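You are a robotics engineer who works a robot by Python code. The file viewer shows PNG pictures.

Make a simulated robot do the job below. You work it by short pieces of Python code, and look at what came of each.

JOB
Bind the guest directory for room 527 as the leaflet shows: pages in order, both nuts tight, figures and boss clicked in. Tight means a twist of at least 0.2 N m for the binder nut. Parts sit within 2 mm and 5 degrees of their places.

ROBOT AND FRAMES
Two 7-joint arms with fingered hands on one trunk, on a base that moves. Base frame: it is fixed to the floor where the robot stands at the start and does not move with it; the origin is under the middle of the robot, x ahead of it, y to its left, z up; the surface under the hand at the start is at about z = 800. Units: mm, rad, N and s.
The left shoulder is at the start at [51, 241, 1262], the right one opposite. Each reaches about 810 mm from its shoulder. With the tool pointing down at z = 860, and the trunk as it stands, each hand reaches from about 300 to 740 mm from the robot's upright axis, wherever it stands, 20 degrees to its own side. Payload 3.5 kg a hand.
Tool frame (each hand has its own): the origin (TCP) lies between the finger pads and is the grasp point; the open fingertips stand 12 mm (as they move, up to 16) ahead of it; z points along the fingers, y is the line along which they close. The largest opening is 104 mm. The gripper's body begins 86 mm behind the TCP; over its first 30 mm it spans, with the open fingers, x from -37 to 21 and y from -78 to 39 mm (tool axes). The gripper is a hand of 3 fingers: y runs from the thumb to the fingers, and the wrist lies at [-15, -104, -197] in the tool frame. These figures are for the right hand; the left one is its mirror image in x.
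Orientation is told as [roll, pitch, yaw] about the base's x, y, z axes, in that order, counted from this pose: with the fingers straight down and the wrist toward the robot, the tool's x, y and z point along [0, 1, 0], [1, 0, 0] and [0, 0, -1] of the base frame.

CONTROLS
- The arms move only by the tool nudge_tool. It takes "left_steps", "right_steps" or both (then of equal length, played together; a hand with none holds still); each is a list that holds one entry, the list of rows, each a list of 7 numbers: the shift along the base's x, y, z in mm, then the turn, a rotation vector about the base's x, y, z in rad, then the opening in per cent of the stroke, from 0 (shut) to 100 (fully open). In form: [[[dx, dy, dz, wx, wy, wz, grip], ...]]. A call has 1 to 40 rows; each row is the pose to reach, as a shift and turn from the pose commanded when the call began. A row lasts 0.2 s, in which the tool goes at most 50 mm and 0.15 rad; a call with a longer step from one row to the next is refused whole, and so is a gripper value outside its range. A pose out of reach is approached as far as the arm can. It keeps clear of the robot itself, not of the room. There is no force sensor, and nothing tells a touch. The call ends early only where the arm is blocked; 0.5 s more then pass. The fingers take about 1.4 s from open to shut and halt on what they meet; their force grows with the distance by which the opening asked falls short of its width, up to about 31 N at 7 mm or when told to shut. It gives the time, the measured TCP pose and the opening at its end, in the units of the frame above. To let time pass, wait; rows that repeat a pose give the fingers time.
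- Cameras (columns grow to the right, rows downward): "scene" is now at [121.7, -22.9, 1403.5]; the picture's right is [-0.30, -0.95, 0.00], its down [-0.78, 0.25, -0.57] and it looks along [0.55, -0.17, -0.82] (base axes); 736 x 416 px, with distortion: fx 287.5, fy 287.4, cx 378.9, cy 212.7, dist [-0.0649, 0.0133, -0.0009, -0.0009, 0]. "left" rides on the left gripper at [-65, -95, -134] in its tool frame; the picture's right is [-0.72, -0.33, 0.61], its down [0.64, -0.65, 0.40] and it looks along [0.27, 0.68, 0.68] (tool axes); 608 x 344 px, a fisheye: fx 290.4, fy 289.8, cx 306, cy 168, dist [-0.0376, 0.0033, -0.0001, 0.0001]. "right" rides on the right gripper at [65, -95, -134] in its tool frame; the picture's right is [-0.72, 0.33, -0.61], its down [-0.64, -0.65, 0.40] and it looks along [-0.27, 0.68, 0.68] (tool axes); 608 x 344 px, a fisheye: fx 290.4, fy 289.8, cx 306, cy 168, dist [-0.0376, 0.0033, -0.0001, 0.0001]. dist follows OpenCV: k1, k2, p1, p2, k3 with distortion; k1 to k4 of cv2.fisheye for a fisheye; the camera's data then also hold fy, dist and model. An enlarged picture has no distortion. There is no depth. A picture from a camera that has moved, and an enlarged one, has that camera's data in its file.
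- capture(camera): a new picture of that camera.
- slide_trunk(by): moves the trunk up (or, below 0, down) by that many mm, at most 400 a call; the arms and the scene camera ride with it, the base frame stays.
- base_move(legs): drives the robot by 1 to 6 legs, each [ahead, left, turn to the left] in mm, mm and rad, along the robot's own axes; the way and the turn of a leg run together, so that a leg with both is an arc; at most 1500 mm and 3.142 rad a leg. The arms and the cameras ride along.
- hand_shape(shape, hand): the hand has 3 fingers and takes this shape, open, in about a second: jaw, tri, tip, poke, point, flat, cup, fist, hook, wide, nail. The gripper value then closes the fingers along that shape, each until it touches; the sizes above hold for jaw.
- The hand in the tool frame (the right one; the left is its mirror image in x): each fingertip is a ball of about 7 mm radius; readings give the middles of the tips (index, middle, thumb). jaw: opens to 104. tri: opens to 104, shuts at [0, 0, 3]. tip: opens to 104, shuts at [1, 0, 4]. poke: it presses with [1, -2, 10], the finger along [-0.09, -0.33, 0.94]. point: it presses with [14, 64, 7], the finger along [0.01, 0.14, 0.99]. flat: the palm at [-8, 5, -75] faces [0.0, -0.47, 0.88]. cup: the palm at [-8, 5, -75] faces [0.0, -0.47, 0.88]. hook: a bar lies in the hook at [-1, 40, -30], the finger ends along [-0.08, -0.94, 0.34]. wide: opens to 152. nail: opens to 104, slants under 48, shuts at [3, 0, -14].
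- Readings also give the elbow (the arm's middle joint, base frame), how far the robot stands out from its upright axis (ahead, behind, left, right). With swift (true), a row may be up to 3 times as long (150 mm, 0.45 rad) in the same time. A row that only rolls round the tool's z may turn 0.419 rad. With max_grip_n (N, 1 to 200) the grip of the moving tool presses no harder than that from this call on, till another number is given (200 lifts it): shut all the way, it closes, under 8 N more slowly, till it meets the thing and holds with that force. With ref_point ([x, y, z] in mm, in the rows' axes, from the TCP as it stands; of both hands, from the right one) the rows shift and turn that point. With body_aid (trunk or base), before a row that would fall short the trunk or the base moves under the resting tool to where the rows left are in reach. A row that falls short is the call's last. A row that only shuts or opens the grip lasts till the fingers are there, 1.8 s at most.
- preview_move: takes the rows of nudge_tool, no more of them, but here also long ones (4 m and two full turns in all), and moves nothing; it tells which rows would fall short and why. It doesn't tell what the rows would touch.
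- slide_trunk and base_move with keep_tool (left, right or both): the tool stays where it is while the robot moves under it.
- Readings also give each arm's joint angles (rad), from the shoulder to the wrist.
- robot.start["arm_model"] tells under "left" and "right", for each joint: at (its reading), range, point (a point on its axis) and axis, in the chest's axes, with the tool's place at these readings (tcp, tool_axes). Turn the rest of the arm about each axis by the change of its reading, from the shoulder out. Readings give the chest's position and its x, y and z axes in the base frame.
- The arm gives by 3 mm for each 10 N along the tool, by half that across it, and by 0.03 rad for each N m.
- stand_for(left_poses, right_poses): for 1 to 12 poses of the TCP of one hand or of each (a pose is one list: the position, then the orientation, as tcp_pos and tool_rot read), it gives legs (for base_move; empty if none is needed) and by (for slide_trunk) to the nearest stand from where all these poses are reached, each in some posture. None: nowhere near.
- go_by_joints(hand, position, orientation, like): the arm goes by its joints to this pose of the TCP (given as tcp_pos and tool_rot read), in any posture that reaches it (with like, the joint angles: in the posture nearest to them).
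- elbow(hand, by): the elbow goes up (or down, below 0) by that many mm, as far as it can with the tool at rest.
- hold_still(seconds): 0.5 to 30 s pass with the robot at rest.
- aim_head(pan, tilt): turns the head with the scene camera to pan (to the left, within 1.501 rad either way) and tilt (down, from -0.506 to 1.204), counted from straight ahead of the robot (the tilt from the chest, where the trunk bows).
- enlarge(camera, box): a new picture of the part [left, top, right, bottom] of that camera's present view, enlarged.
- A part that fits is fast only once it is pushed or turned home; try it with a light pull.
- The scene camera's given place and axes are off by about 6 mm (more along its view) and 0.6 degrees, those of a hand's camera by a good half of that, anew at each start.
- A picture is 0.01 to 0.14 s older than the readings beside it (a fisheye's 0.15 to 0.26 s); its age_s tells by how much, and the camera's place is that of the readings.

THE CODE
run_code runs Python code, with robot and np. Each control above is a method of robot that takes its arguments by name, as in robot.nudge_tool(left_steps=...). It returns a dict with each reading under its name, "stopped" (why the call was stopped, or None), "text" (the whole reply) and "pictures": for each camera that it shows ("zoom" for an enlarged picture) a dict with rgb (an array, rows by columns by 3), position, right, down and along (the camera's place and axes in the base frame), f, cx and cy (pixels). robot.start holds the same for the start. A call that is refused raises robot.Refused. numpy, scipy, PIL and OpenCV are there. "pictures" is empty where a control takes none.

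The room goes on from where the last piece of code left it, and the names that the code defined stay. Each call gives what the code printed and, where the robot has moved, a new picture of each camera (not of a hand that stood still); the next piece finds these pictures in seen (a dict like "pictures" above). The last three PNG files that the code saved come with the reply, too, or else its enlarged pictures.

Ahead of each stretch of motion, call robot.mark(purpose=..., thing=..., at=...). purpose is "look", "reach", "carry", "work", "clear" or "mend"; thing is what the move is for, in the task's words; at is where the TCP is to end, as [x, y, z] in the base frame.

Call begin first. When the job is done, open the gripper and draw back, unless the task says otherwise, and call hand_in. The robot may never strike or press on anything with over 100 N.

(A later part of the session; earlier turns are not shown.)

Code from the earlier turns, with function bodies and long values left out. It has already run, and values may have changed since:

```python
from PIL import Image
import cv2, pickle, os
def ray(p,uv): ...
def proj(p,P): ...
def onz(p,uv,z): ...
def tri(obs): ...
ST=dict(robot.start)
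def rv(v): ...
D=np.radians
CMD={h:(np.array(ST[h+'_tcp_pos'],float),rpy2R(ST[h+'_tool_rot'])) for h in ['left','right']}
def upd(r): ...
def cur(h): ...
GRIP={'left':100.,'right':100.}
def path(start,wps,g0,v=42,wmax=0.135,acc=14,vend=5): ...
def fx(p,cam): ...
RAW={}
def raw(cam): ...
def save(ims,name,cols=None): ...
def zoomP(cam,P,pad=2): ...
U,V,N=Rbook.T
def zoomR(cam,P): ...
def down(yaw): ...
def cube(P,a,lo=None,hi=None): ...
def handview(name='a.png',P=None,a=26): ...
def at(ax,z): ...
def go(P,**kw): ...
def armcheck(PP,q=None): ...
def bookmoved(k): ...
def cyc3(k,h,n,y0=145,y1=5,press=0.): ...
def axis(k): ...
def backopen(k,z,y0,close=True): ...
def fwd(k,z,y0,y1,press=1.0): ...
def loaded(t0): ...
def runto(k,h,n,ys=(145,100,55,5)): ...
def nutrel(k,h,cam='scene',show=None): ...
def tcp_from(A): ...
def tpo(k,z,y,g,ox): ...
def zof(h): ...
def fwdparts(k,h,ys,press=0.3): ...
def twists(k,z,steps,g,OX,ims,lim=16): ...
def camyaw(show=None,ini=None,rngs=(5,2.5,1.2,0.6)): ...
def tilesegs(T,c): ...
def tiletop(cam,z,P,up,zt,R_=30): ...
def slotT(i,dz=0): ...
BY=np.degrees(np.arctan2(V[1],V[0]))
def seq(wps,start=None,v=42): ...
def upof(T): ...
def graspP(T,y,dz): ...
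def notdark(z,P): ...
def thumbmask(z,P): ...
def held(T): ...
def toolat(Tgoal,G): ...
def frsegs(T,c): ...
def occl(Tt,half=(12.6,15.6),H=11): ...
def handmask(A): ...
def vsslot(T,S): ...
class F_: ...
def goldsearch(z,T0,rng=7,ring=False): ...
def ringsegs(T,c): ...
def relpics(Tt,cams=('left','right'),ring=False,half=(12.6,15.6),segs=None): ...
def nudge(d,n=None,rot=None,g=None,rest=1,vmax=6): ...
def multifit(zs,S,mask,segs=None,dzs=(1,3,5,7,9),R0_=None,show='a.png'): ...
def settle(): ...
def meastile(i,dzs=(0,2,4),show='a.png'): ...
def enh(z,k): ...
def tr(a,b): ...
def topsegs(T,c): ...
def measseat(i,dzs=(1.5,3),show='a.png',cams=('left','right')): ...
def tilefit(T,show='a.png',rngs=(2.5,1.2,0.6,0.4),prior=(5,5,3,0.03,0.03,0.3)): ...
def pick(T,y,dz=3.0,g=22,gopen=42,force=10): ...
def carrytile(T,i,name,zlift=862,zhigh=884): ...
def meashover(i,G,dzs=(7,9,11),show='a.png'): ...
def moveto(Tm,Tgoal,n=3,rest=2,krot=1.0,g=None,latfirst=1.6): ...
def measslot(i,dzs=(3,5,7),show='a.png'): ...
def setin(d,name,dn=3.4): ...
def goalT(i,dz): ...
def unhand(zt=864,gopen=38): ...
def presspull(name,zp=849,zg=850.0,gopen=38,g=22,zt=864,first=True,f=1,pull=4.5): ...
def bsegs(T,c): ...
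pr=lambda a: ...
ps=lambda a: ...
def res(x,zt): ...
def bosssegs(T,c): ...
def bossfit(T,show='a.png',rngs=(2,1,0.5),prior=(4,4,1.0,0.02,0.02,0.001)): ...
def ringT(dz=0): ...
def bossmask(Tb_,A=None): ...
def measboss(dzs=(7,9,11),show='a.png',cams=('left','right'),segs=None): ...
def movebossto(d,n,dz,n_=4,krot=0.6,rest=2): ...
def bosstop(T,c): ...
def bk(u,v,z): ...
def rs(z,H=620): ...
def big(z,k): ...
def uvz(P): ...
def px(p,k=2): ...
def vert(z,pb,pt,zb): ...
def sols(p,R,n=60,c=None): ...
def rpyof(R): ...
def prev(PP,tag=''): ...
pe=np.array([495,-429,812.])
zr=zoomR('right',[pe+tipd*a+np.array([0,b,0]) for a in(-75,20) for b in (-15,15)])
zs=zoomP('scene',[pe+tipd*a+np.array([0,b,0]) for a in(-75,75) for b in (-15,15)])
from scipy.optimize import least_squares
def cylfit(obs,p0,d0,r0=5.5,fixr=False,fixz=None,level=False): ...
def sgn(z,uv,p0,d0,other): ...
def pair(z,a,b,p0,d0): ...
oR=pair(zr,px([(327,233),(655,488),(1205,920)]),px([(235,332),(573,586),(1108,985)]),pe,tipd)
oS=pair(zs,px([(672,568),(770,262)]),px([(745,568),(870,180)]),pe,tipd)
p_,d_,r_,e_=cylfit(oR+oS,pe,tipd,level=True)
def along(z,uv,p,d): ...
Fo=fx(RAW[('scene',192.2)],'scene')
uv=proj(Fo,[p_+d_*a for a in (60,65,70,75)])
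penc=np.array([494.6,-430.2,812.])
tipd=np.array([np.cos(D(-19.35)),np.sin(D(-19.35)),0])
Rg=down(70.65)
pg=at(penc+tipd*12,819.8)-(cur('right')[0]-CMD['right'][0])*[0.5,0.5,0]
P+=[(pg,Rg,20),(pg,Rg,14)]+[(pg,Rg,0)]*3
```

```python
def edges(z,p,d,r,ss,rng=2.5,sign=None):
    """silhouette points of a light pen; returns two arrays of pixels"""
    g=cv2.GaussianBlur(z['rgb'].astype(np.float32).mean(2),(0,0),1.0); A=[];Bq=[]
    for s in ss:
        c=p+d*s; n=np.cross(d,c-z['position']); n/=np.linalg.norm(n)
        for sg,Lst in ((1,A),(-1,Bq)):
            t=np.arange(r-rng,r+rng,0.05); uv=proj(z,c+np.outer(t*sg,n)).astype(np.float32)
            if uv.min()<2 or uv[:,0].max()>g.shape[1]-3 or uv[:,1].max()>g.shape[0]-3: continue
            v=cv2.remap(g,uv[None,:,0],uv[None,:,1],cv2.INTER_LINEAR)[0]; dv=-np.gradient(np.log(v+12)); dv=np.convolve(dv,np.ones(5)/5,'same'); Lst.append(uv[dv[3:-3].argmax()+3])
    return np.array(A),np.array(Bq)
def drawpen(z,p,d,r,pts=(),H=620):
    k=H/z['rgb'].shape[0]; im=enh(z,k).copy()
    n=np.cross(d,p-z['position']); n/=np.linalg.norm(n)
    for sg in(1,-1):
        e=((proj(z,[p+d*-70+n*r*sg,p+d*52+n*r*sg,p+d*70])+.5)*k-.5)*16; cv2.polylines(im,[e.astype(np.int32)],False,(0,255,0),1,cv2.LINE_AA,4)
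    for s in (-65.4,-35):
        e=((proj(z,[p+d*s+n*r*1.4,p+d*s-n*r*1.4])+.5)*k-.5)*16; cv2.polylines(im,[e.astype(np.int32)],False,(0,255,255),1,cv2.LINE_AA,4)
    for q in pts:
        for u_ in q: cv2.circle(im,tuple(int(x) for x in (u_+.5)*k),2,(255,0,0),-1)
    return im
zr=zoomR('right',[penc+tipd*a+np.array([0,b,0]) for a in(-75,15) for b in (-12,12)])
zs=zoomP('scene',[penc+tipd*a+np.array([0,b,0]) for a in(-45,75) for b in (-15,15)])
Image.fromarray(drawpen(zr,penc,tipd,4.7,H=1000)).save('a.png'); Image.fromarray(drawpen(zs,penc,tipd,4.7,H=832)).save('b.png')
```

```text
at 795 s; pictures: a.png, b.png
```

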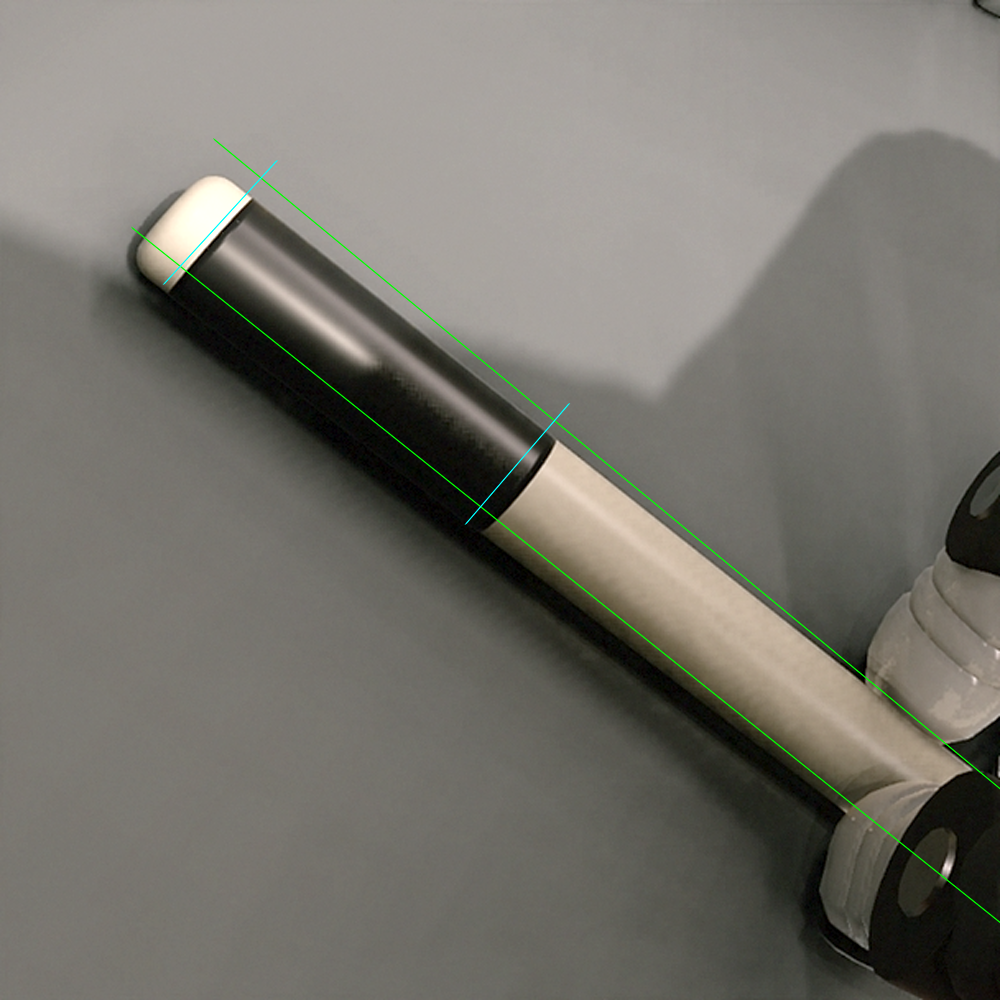

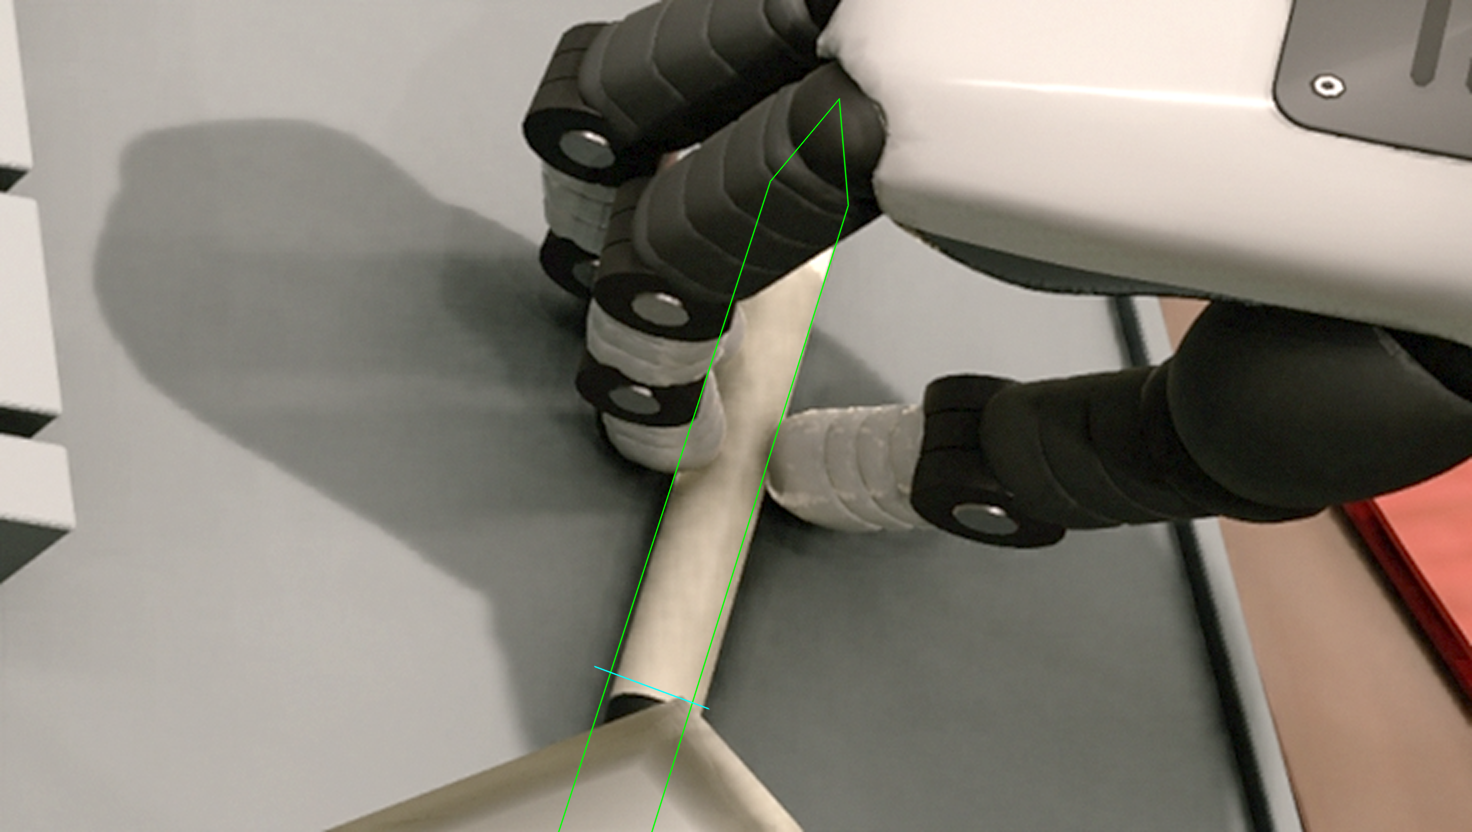

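```python
pa,Ra=CMD['right']; LEAN=16
Rp=rv(V*D(LEAN))@down(BY-90)
pen_in=(np.array([-1.5,0,0])+0)  # placeholder
ptar=bk(157,-13,0)
def carry(l1=30,y1=30,l2=30,y2=-40,zt=868,zend=850,m1=(540,-250),m2=(563,-105)):
    P=[(at(pa,pa[2]+dz),Ra,0) for dz in (5,13)]
    P+=path((at(pa,pa[2]+13),Ra),[dict(p=at(pa,zt),R=Ra,g=0,r=22),dict(p=at(m1,zt),R=rv(V*D(l1))@down(y1),g=0,r=70),dict(p=at(m2,zt),R=rv(V*D(l2))@down(y2),g=0,r=50),dict(p=at(ptar+U*8,zend),R=Rp,g=0)],0,v=38)
    return P
for kw in (dict(),dict(l1=20,l2=25),dict(l1=15,l2=20,zt=860),dict(l1=10,l2=16,zt=858),dict(l1=30,y1=10,l2=30,y2=-50),dict(l1=25,y1=45,l2=25,y2=-20,zt=860)):
    P=carry(**kw); print(kw,len(P)); prev(P+[(at(ptar,822),Rp,0)]); armcheck(P)
```

```text
{} 24
 every row is in reach
left clear 193 leaflet 112 ik err 15.9 max joint speed 1.3 min|q6| 0.89 q end [ 0.37 -0.09 -0.09  1.69 -0.47 -2.01  1.67] elbow [ 315. -207.  983.]
{'l1': 20, 'l2': 25} 24
 every row is in reach
left clear 193 leaflet 113 ik err 5.5 max joint speed 1.2 min|q6| 0.94 q end [ 0.37 -0.15 -0.04  1.69 -0.54 -2.01  1.61] elbow [ 306. -196.  984.]
{'l1': 15, 'l2': 20, 'zt': 860} 23
 every row is in reach
left clear 193 leaflet 111 ik err 0.0 max joint speed 1.3 min|q6| 0.94 q end [ 0.37 -0.2   0.01  1.69 -0.61 -1.99  1.56] elbow [ 296. -184.  987.]
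{'l1': 10, 'l2': 16, 'zt': 858} 23
 every row is in reach
left clear 193 leaflet 111 ik err 0.0 max joint speed 1.3 min|q6| 0.95 q end [ 0.37 -0.27  0.08  1.69 -0.7  -1.95  1.5 ] elbow [ 286. -170.  991.]
{'l1': 30, 'y1': 10, 'l2': 30, 'y2': -50} 24
 every row is in reach
left clear 193 leaflet 115 ik err 19.0 max joint speed 1.0 min|q6| 0.96 q end [ 0.37 -0.08 -0.11  1.69 -0.45 -2.01  1.68] elbow [ 318. -210.  983.]
{'l1': 25, 'y1': 45, 'l2': 25, 'y2': -20, 'zt': 860} 24
 every row is in reach
left clear 193 leaflet 105 ik err 4.1 max joint speed 1.4 min|q6| 0.88 q end [ 0.37 -0.15 -0.04  1.69 -0.55 -2.01  1.61] elbow [ 305. -195.  985.]
at 795 s; pictures: scene
```

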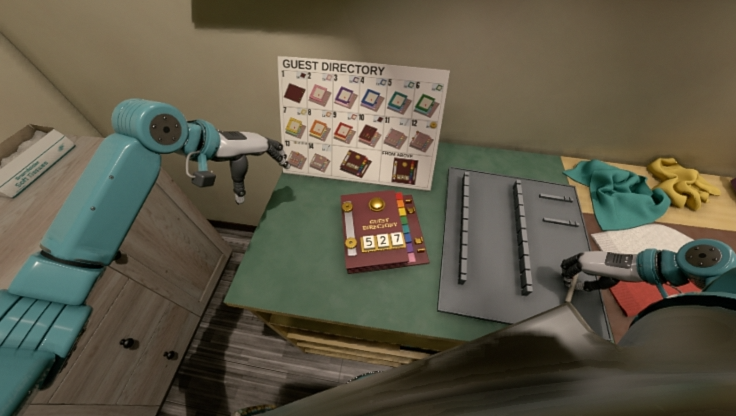

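```python
zk=zoomP('scene',cube(np.array([520,-335,820.]),35,-15,20)); Image.fromarray(enh(zk,2)).save('a.png')
def Rl(y,l): R=down(y); return rv(R[:,0]*D(l))@R
print(np.allclose(Rl(BY-90,LEAN),Rp,atol=1e-6))
def carry(l1=8,y1=35,l2=16,y2=-30,zt=868,z2=862,zend=848,m1=(540,-260),m2=(570,-110),du=6):
    P=[(at(pa,pa[2]+dz),Ra,0) for dz in (5,13)]
    P+=path((at(pa,pa[2]+13),Ra),[dict(p=at(pa,zt),R=Ra,g=0,r=22),dict(p=at(m1,zt),R=Rl(y1,l1),g=0,r=70),dict(p=at(m2,z2),R=Rl(y2,l2),g=0,r=45),dict(p=at(ptar+U*du,zend),R=Rp,g=0)],0,v=38)
    return P
P=carry(); prev(P+[(at(ptar,822),Rp,0)]); armcheck(P)
for p_,R_,g_ in P:
    print(p_.round(0),[uvz(p_+R_@np.array([a,0,8])).round(0)[0].tolist() for a in (82,-58)])
```

```text
True
 every row is in reach
left clear 191 leaflet 103 ik err 6.3 max joint speed 1.7 min|q6| 1.0 q end [ 0.37 -0.15 -0.05  1.68 -0.54 -2.01  1.62] elbow [ 306. -197.  984.]
[ 506. -434.  825.] [[421.0, -262.0, 817.0], [517.0, -160.0, 817.0]]
[ 506. -434.  833.] [[421.0, -262.0, 825.0], [517.0, -160.0, 825.0]]
[ 506. -434.  844.] [[421.0, -262.0, 836.0], [517.0, -160.0, 836.0]]
[ 507. -426.  866.] [[412.0, -255.0, 859.0], [511.0, -156.0, 858.0]]
[ 514. -391.  868.] [[376.0, -227.0, 861.0], [487.0, -141.0, 860.0]]
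[ 521. -354.  868.] [[340.0, -197.0, 861.0], [461.0, -127.0, 859.0]]
[ 528. -318.  868.] [[305.0, -167.0, 861.0], [434.0, -112.0, 859.0]]
[ 535. -286.  868.] [[275.0, -138.0, 861.0], [410.0, -101.0, 859.0]]
[ 540. -259.  868.] [[250.0, -112.0, 860.0], [388.0, -92.0, 859.0]]
[ 545. -236.  867.] [[230.0, -88.0, 860.0], [370.0, -87.0, 858.0]]
[ 548. -218.  866.] [[215.0, -67.0, 860.0], [354.0, -84.0, 858.0]]
[ 552. -201.  866.] [[203.0, -46.0, 859.0], [338.0, -81.0, 857.0]]
[ 555. -183.  865.] [[191.0, -26.0, 859.0], [321.0, -78.0, 856.0]]
[ 559. -166.  864.] [[181.0, -6.0, 858.0], [303.0, -75.0, 855.0]]
[ 562. -149.  864.] [[173.0, 14.0, 857.0], [284.0, -71.0, 855.0]]
[ 566. -131.  863.] [[165.0, 32.0, 856.0], [264.0, -66.0, 855.0]]
[ 568. -116.  862.] [[159.0, 48.0, 854.0], [245.0, -63.0, 854.0]]
[ 567. -104.  860.] [[157.0, 58.0, 852.0], [227.0, -64.0, 852.0]]
[563. -95. 857.] [[157.0, 63.0, 849.0], [211.0, -67.0, 849.0]]
[559. -87. 854.] [[158.0, 66.0, 846.0], [194.0, -69.0, 846.0]]
[555. -79. 851.] [[159.0, 68.0, 843.0], [178.0, -71.0, 843.0]]
[552. -73. 849.] [[160.0, 69.0, 841.0], [166.0, -71.0, 841.0]]
[551. -70. 848.] [[161.0, 69.0, 840.0], [161.0, -71.0, 840.0]]
at 795 s; pictures: scene, a.png
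```

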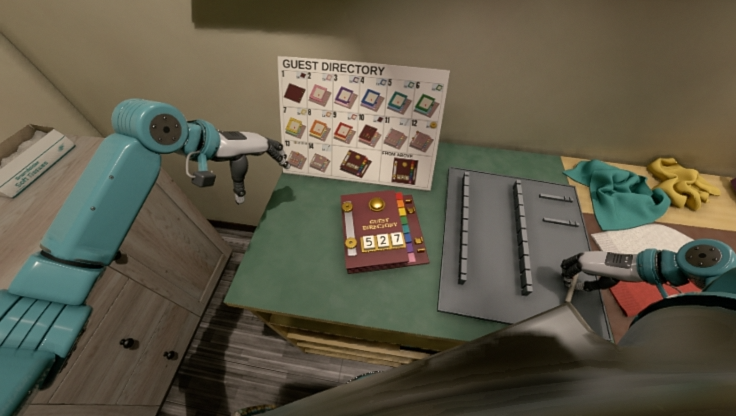

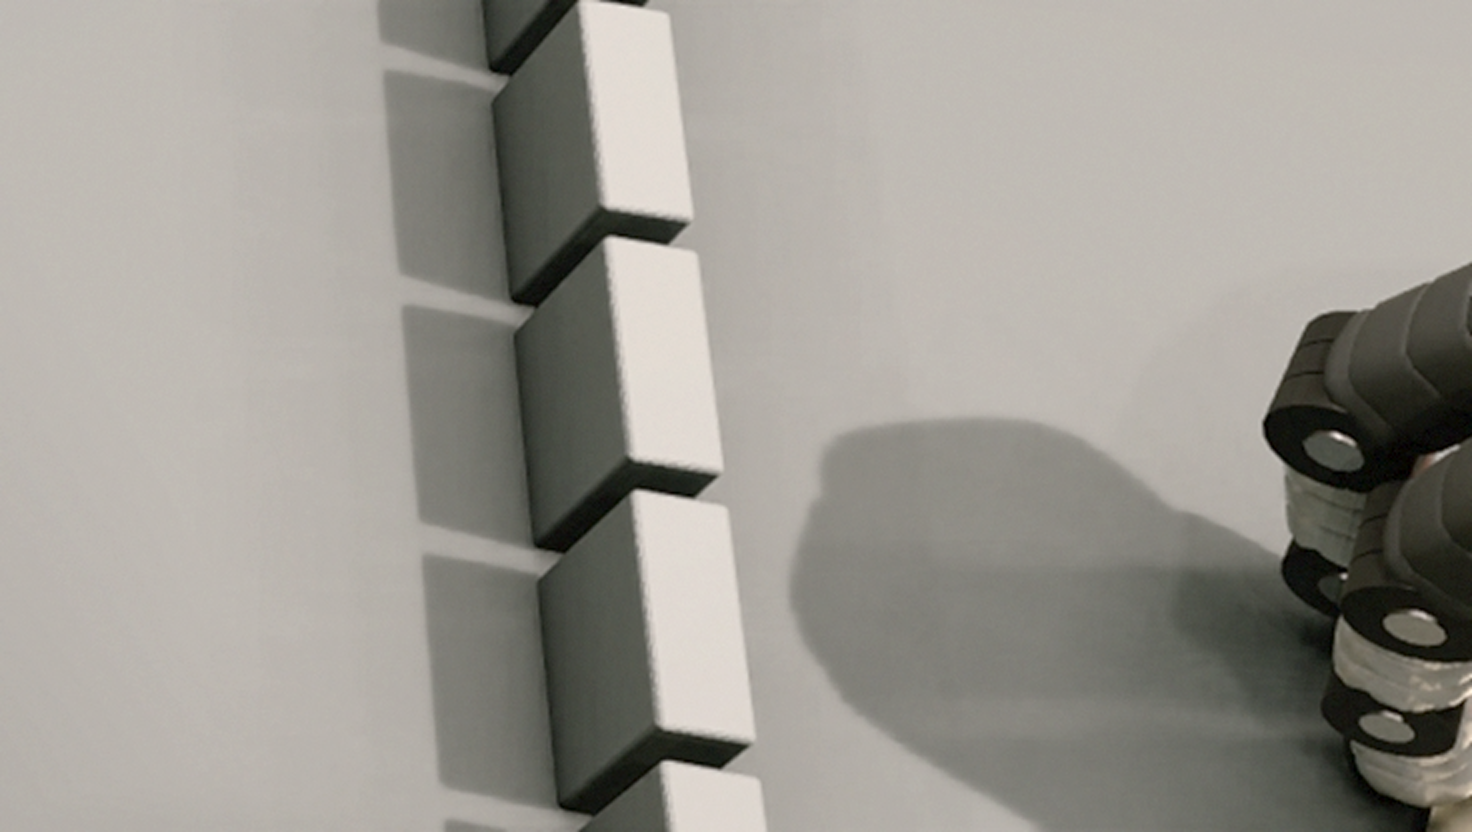

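```python
def vert2(z,pb,pt,zb):
    b=onz(z,px([pb]),zb)[0]; hs=np.arange(0,60,0.05); e=np.linalg.norm(proj(z,b+np.outer(hs,[0,0,1]))-px(pt),axis=1); return b.round(1),hs[e.argmin()].round(1),e.min().round(1)
print(vert2(zk,(535,547),(628,458),807),vert2(zk,(559,806),(657,727),807))
print('left rack',onz(fx(raw('scene'),'scene'),np.array([[461,282],[464,175]],float),807).round(0))
robot.mark(purpose='carry',thing='pen',at=[float(x) for x in at(ptar,822)])
go([(at(pa,pa[2]+dz),Ra,0) for dz in (5,12,20,28,28)]); print(ST['right_fingertips'])
p1=penc+[0,0,28]
zr=zoomR('right',[p1+tipd*a+np.array([0,b,0]) for a in(-75,15) for b in (-12,12)])
zs=zoomP('scene',[p1+tipd*a+np.array([0,b,0]) for a in(-45,75) for b in (-15,15)])
save([drawpen(zr,p1,tipd,4.7,H=700),drawpen(zs,p1,tipd,4.7,H=700)],'a.png',1)
```

```text
(array([ 502. , -318.6,  807. ]), np.float64(28.4), np.float64(0.4)) (array([ 466.6, -321.5,  807. ]), np.float64(28.1), np.float64(1.8))
left rack [[ 449. -189.  807.]
 [ 771. -157.  807.]]
right t 796.4 tcp [ 506.7 -433.7  848.1] err [1.13 0.25 0.3 ] mrad [-5. -1. -3.] w 0.0 q [-0.83  0.64  0.81  1.8   1.6  -1.15 -1.26] elb [212.4, -556.0, 1105.8] chestz 1264.3 stop None
[[5.5, 3.7, 4.6], [-11.3, 3.2, 3.4], [-0.5, -3.8, 3.2]]
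at 796 s; pictures: scene, right, a.png
```

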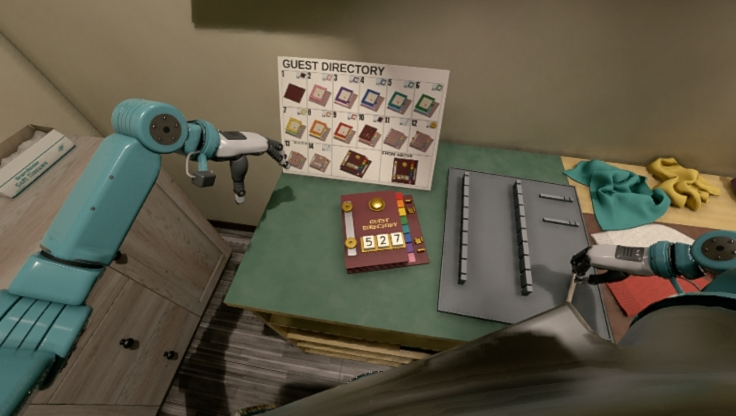

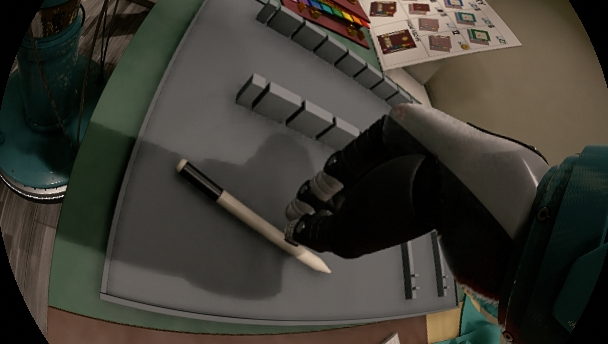

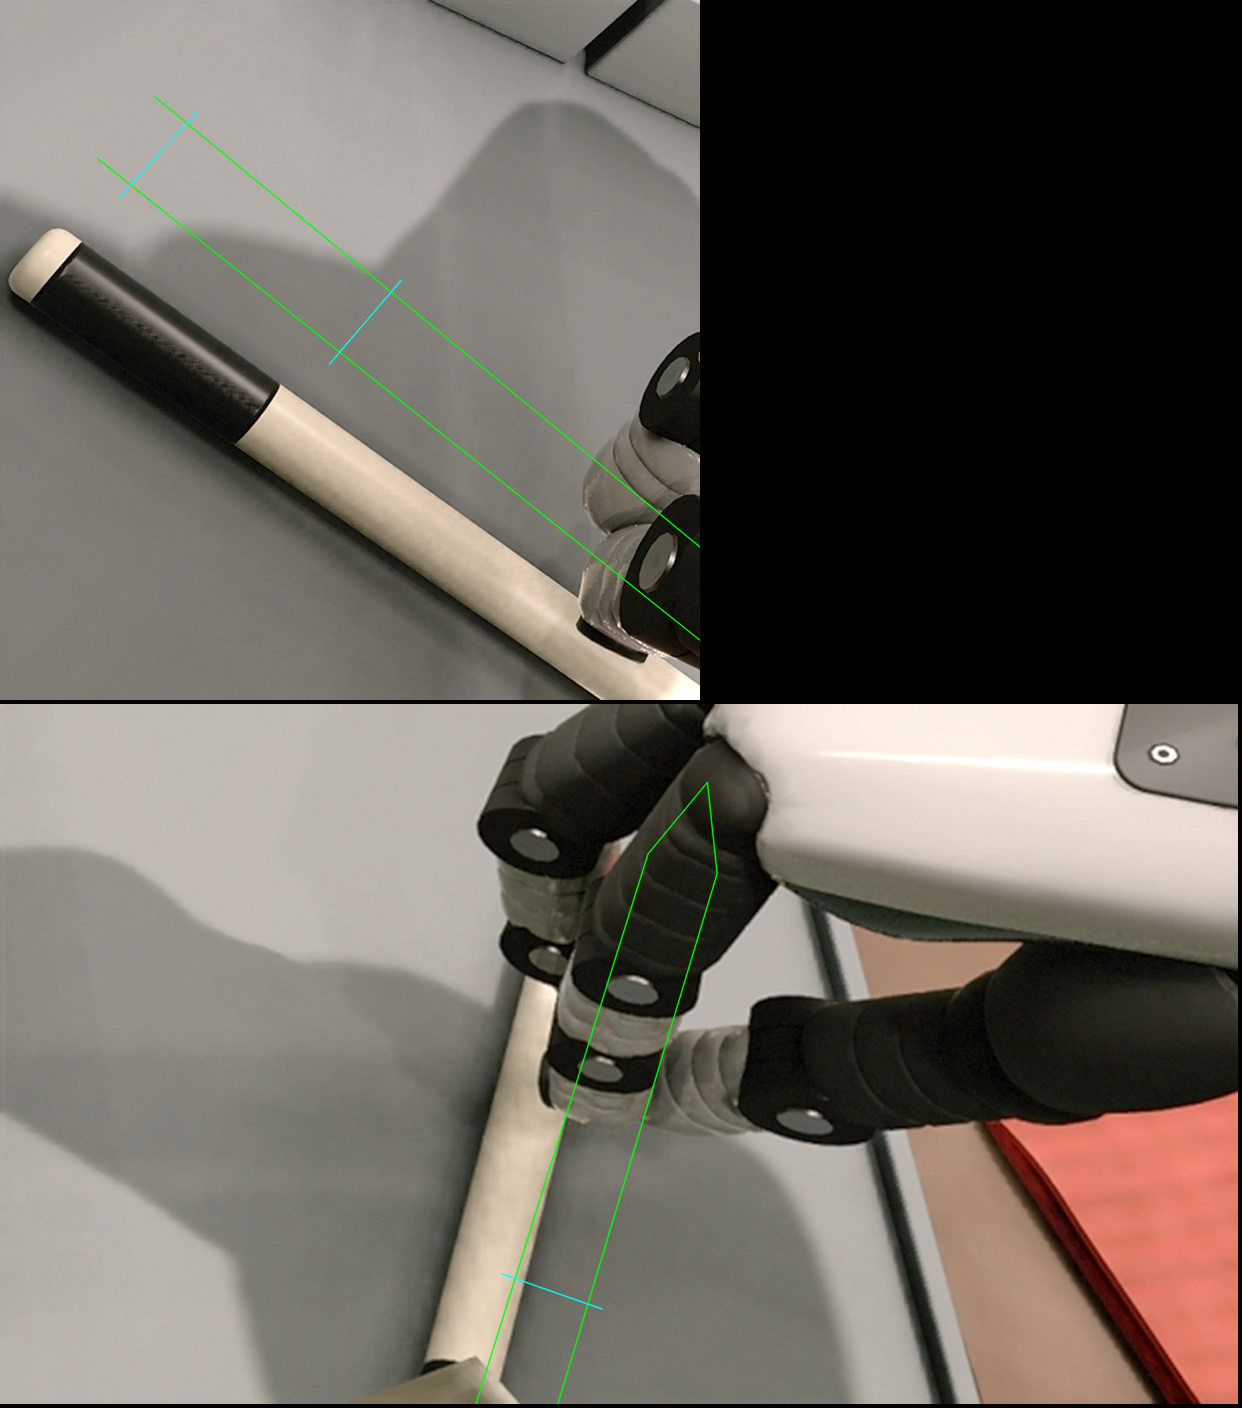

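```python
p1=np.array([494.4,-430.6,812.3]); d1=np.array([np.cos(D(-18.2)),np.sin(D(-18.2)),0])
zr=zoomR('right',[p1+d1*a+np.array([0,b,0]) for a in(-75,75) for b in (-12,12)])
zs=zoomP('scene',[p1+d1*a+np.array([0,b,0]) for a in(-45,75) for b in (-15,15)])
A1,B1=edges(zr,p1,d1,4.7,np.r_[np.arange(-30,15,4),38,42,46]); A2,B2=edges(zs,p1,d1,4.7,np.arange(-30,0,4))
oR=pair(zr,A1,B1,p1,d1); oS=pair(zs,A2,B2,p1,d1)
for tag,o,kw in (('both level',oR+oS,dict(level=True)),('right z812',oR,dict(level=True,fixz=812.3))):
    p_,d_,r_,e_=cylfit(o,p1,d1,**kw); print(tag,p_.round(1),'dir',np.degrees(np.arctan2(d_[1],d_[0])).round(1),'slope',d_[2].round(3),'r',round(r_,2),'res',round(e_,2))
Image.fromarray(drawpen(zr,p_,d_,4.7,[A1,B1],H=1200)).save('a.png'); Image.fromarray(drawpen(zs,p_,d_,4.7,[A2,B2],H=832)).save('b.png')
```

```text
both level [ 494.3 -431.   811.7] dir -16.3 slope 0.0 r 5.04 res 1.44
right z812 [ 494.2 -431.3  812.3] dir -16.3 slope 0.0 r 5.03 res 1.39
at 796 s; pictures: a.png, b.png
```

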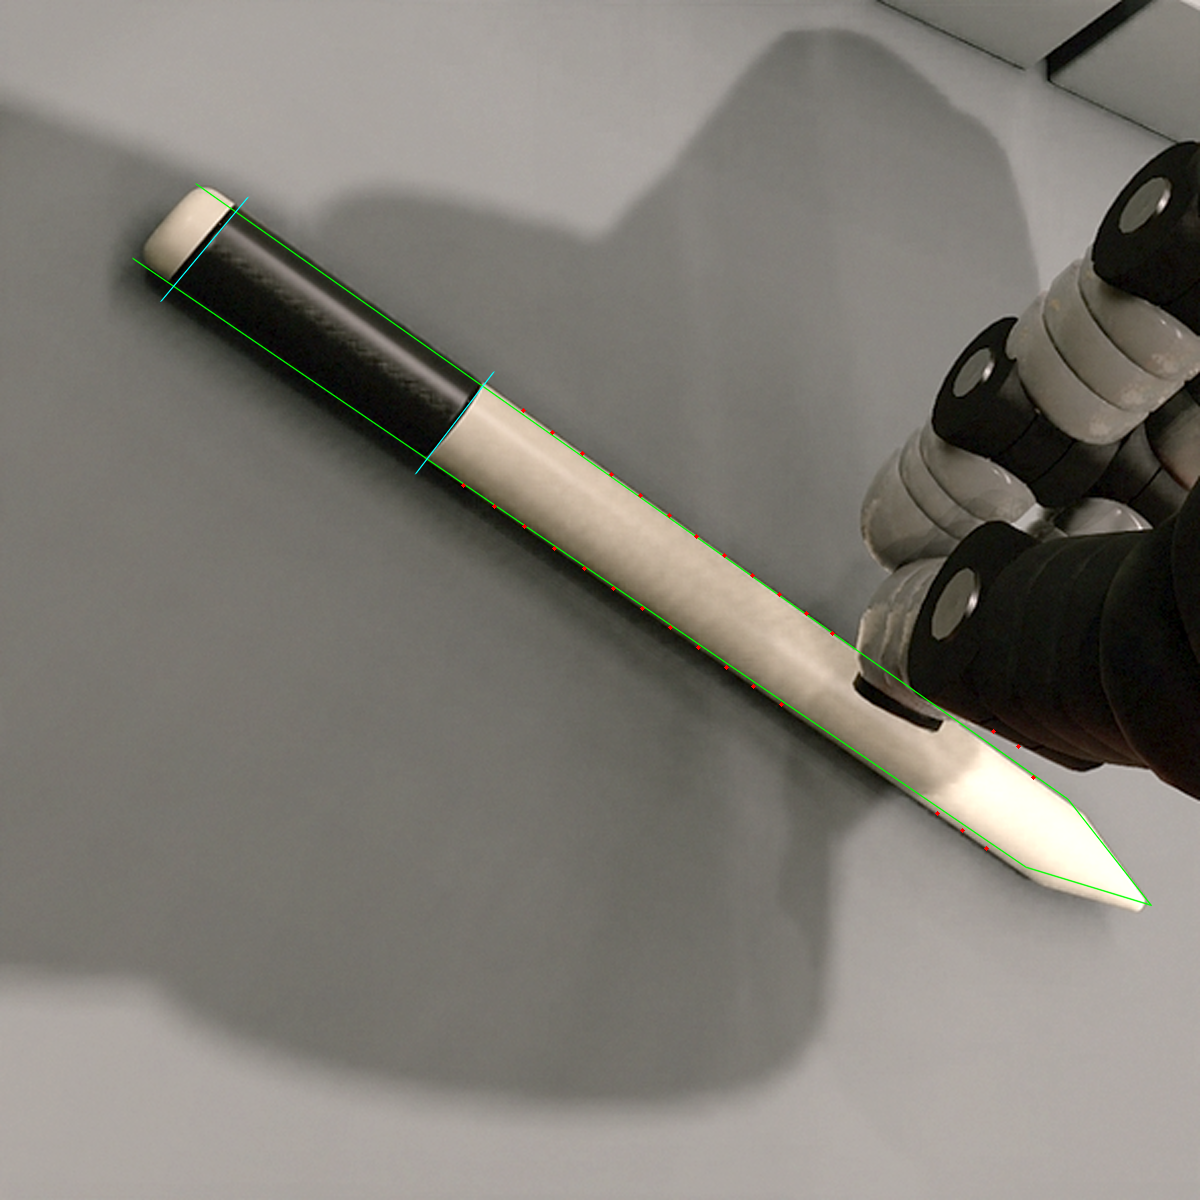

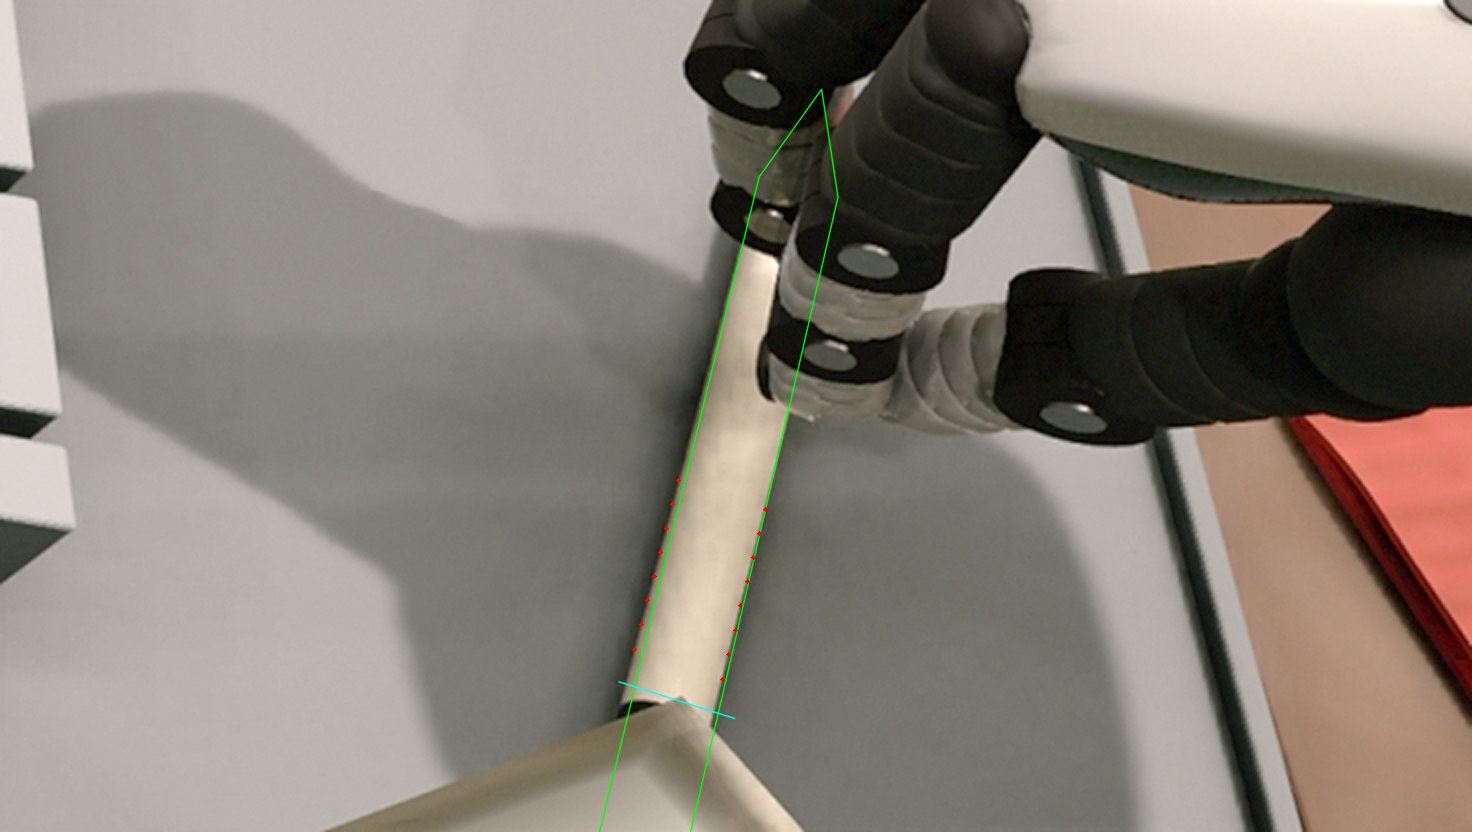

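```python
penc=np.array([494.3,-431.1,812.]); PY=-16.8; tipd=np.array([np.cos(D(PY)),np.sin(D(PY)),0]); Rg=down(PY+90)
pg=penc+tipd*8-Rg@np.array([3,0,0])
robot.mark(purpose='mend',thing='pen',at=[float(x) for x in at(pg,806)])
r=upd(robot.hand_shape(shape='nail',hand='right')); GRIP['right']=100; print(r['text'][:600])
pa,Ra=CMD['right']
P=path((pa,Ra),[dict(p=at(pg,822),R=Rg,g=21)],100,v=5)
P=[(p_,R_,max(21,100-(i+1)*16)) for i,(p_,R_,g_) in enumerate(P)]; print(len(P))
go(P+[(at(pg,822),Rg,21)]*2,max_grip_n=5); print(ST['right_fingertips'])
z=handview('a.png',P=cur('right')[0]+[0,0,3],a=40)
zs=zoomP('scene',cube(at(pg,825),38,-15,25)); Image.fromarray(enh(zs,2)).save('b.png')
```

```text
time: 797.3
left_tcp_pos: [473.0, 252.2, 974.3]
left_tool_rot: [0.002, 0.003, -0.349]
left_grip_width: 103.6
left_shape: jaw
left_fingertips: [[-6.4, 57.9, 2.6], [11.1, 58.9, 3.6], [0.0, -59.3, 1.5]]
left_joint angles: [0.963, 0.365, -0.752, 1.475, 0.986, -1.3, -0.25]
left_elbow: [111.6, 306.0, 1093.9]
right_tcp_pos: [506.7, -433.7, 848.0]
right_tool_rot: [-0.003, 0.004, 1.23]
right_grip_width: 92.5
right_shape: nail
right_fingertips: [[1.2, 54.4, 3.2], [-9.3, -4.5, -45.5], [0.6, -55.9, 3.1]]
right_joint angles: [-0.826, 0.641, 0.808, 1.803, 1.604, -1.145, -1.26]
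right_elbow: [212.4, -556.0, 1
6
right t 799.6 tcp [ 506.  -434.5  821.4] err [ 1.17 -0.22 -0.6 ] mrad [-2. -0.  0.] w 25.2 q [-0.77  0.65  0.73  1.71  1.61 -1.14 -1.36] elb [221.4, -549.0, 1094.6] chestz 1264.3 stop None
[[2.0, 19.5, -14.3], [-9.1, -3.9, -47.4], [2.1, -20.9, -15.3]]
at 800 s; pictures: scene, right, a.png, b.png
```

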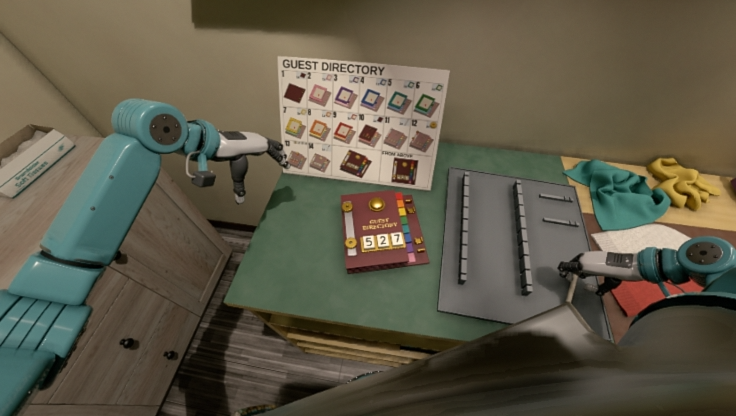

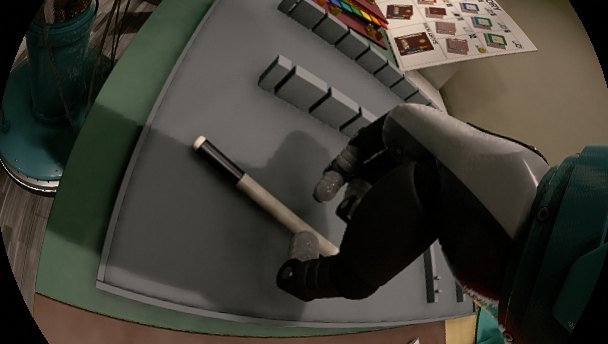

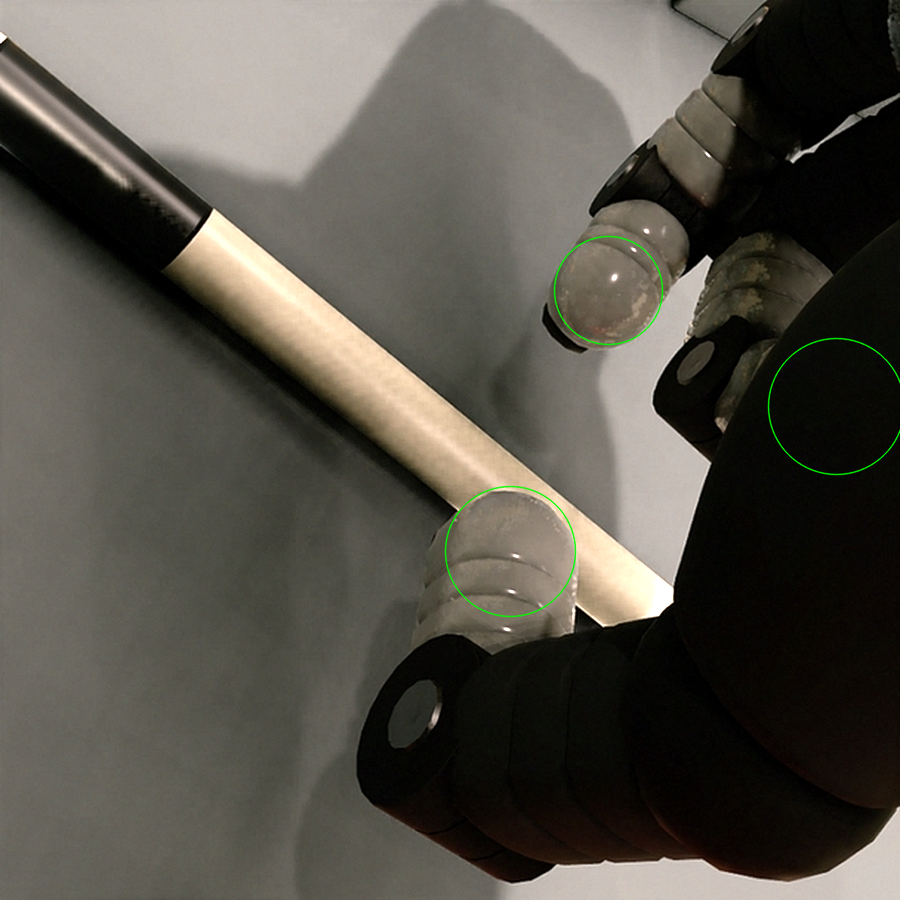

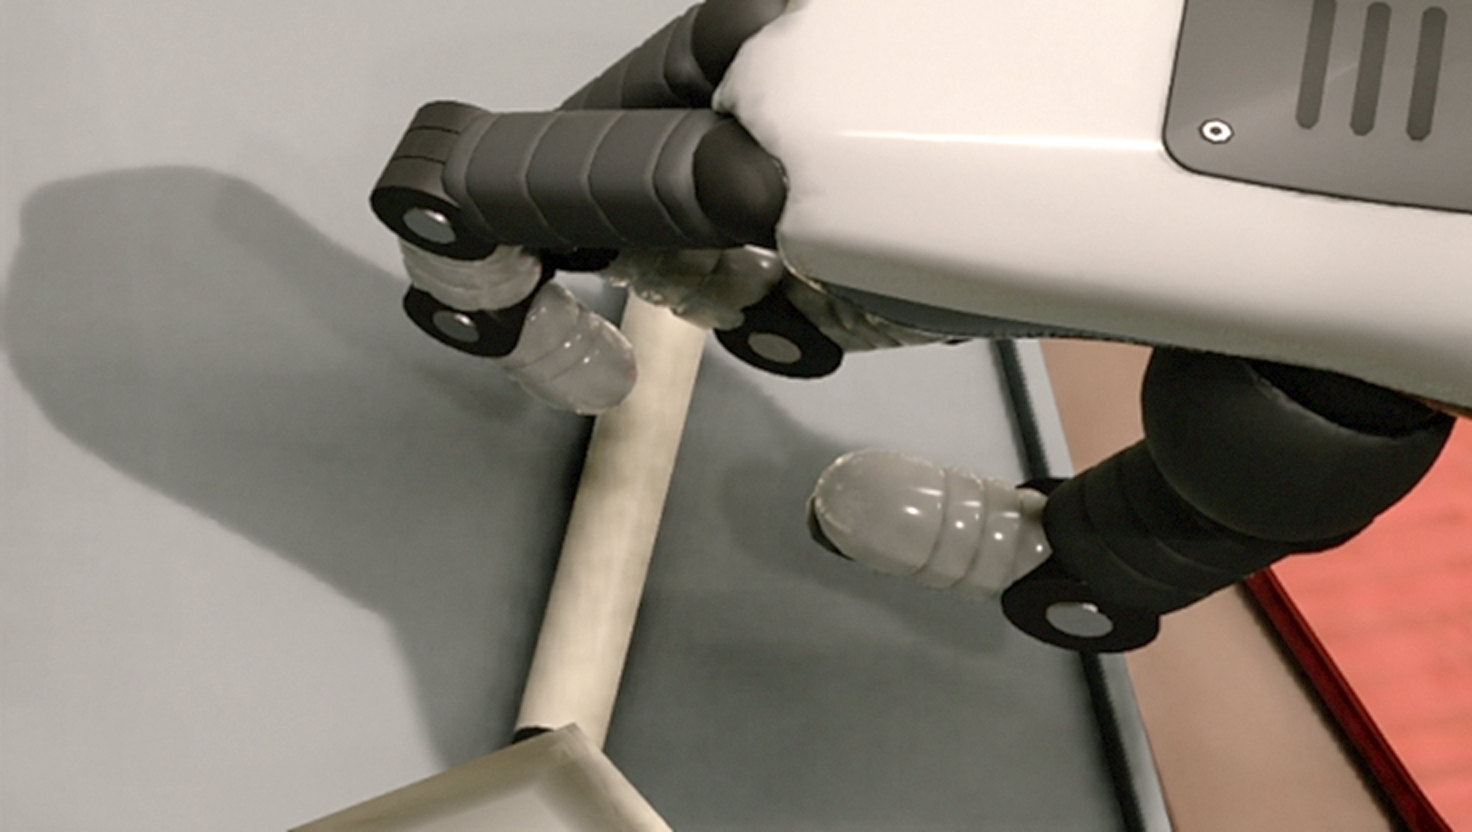

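```python
p,R=cur('right'); s=900/z['rgb'].shape[0]
for name,a,b in (('thumb hub',(415,713),(1079,619)),('index dip hub',(627,172),(455,326)),('index pip hub',(742,35),(428,224)),('mid dip hub',(696,362),(775,348)),('index nail corner',(545,312),(545,405)),('thumb tip',(510,545),(872,505))):
    X,e=tri([(z,px([a],s)),(zs,px([b]))]); print(name,((X-p)@R).round(1),e)
for name,pts in (('thumb joint outline',[(357,765),(365,700),(440,635),(380,805),(490,660)]),('index nail',[(545,308),(543,322),(560,344),(582,352)])):
    o,dd=ray(z,px(pts,s)); xx=10 if 'thumb' in name else 5
    X=o+dd*((xx-(o-p)@R[:,0])/(dd@R[:,0]))[:,None]; print(name,((X-p)@R).round(1).tolist())
```

```text
thumb hub [  9.6 -44.2 -18.2] [2.31, 2.31]
index dip hub [ 10.1  34.5 -16.5] [2.49, 2.49]
index pip hub [ 11.6  47.9 -36. ] [1.71, 1.71]
mid dip hub [  0.4   2.3 -31. ] [2.35, 2.35]
index nail corner [ 6.9 17.  -4.5] [2.43, 2.43]
thumb tip [  4.2 -20.3 -13.6] [2.4, 2.4]
thumb joint outline [[10.0, -50.0, -17.3], [10.0, -42.9, -13.5], [10.0, -37.7, -22.6], [10.0, -54.5, -24.2], [10.0, -42.3, -32.9]]
index nail [[5.0, 18.0, -5.5], [5.0, 15.0, -6.6], [5.0, 8.2, -13.2], [5.0, 4.3, -19.0]]
at 800 s; pictures: none, as the robot has not moved
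```

```python
p,R=cur('right'); print('pen in tool',((penc+tipd*8-p)@R).round(1))
pa,Ra=CMD['right']; pg=pa+R[:,1]*(((penc-p)@R[:,1])+0.3); pg=at(pg,800.8)
P=seq([dict(p=at(pg,808),R=Ra,g=20,r=4),dict(p=pg,R=Ra,g=19,v=3)],v=7); print(len(P))
go(P+[(pg,Ra,19)],max_grip_n=5); print(ST['right_fingertips'])
z=handview('a.png',P=cur('right')[0]+[0,0,10],a=32)
zs=zoomP('scene',cube(at(pg,815),30,-10,15)); Image.fromarray(enh(zs,2)).save('b.png')
```

```text
pen in tool [ 4.2 -0.1  9.4]
5
right t 801.2 tcp [ 506.6 -433.4  801.3] err [1.71 0.69 0.5 ] mrad [-2. -0. -2.] w 19.8 q [-0.73  0.64  0.68  1.65  1.59 -1.12 -1.41] elb [226.5, -543.9, 1083.9] chestz 1264.4 stop None
[[2.9, 17.0, -13.6], [-9.1, -3.9, -47.4], [3.3, -16.8, -15.2]]
at 801 s; pictures: scene, right, a.png, b.png
```

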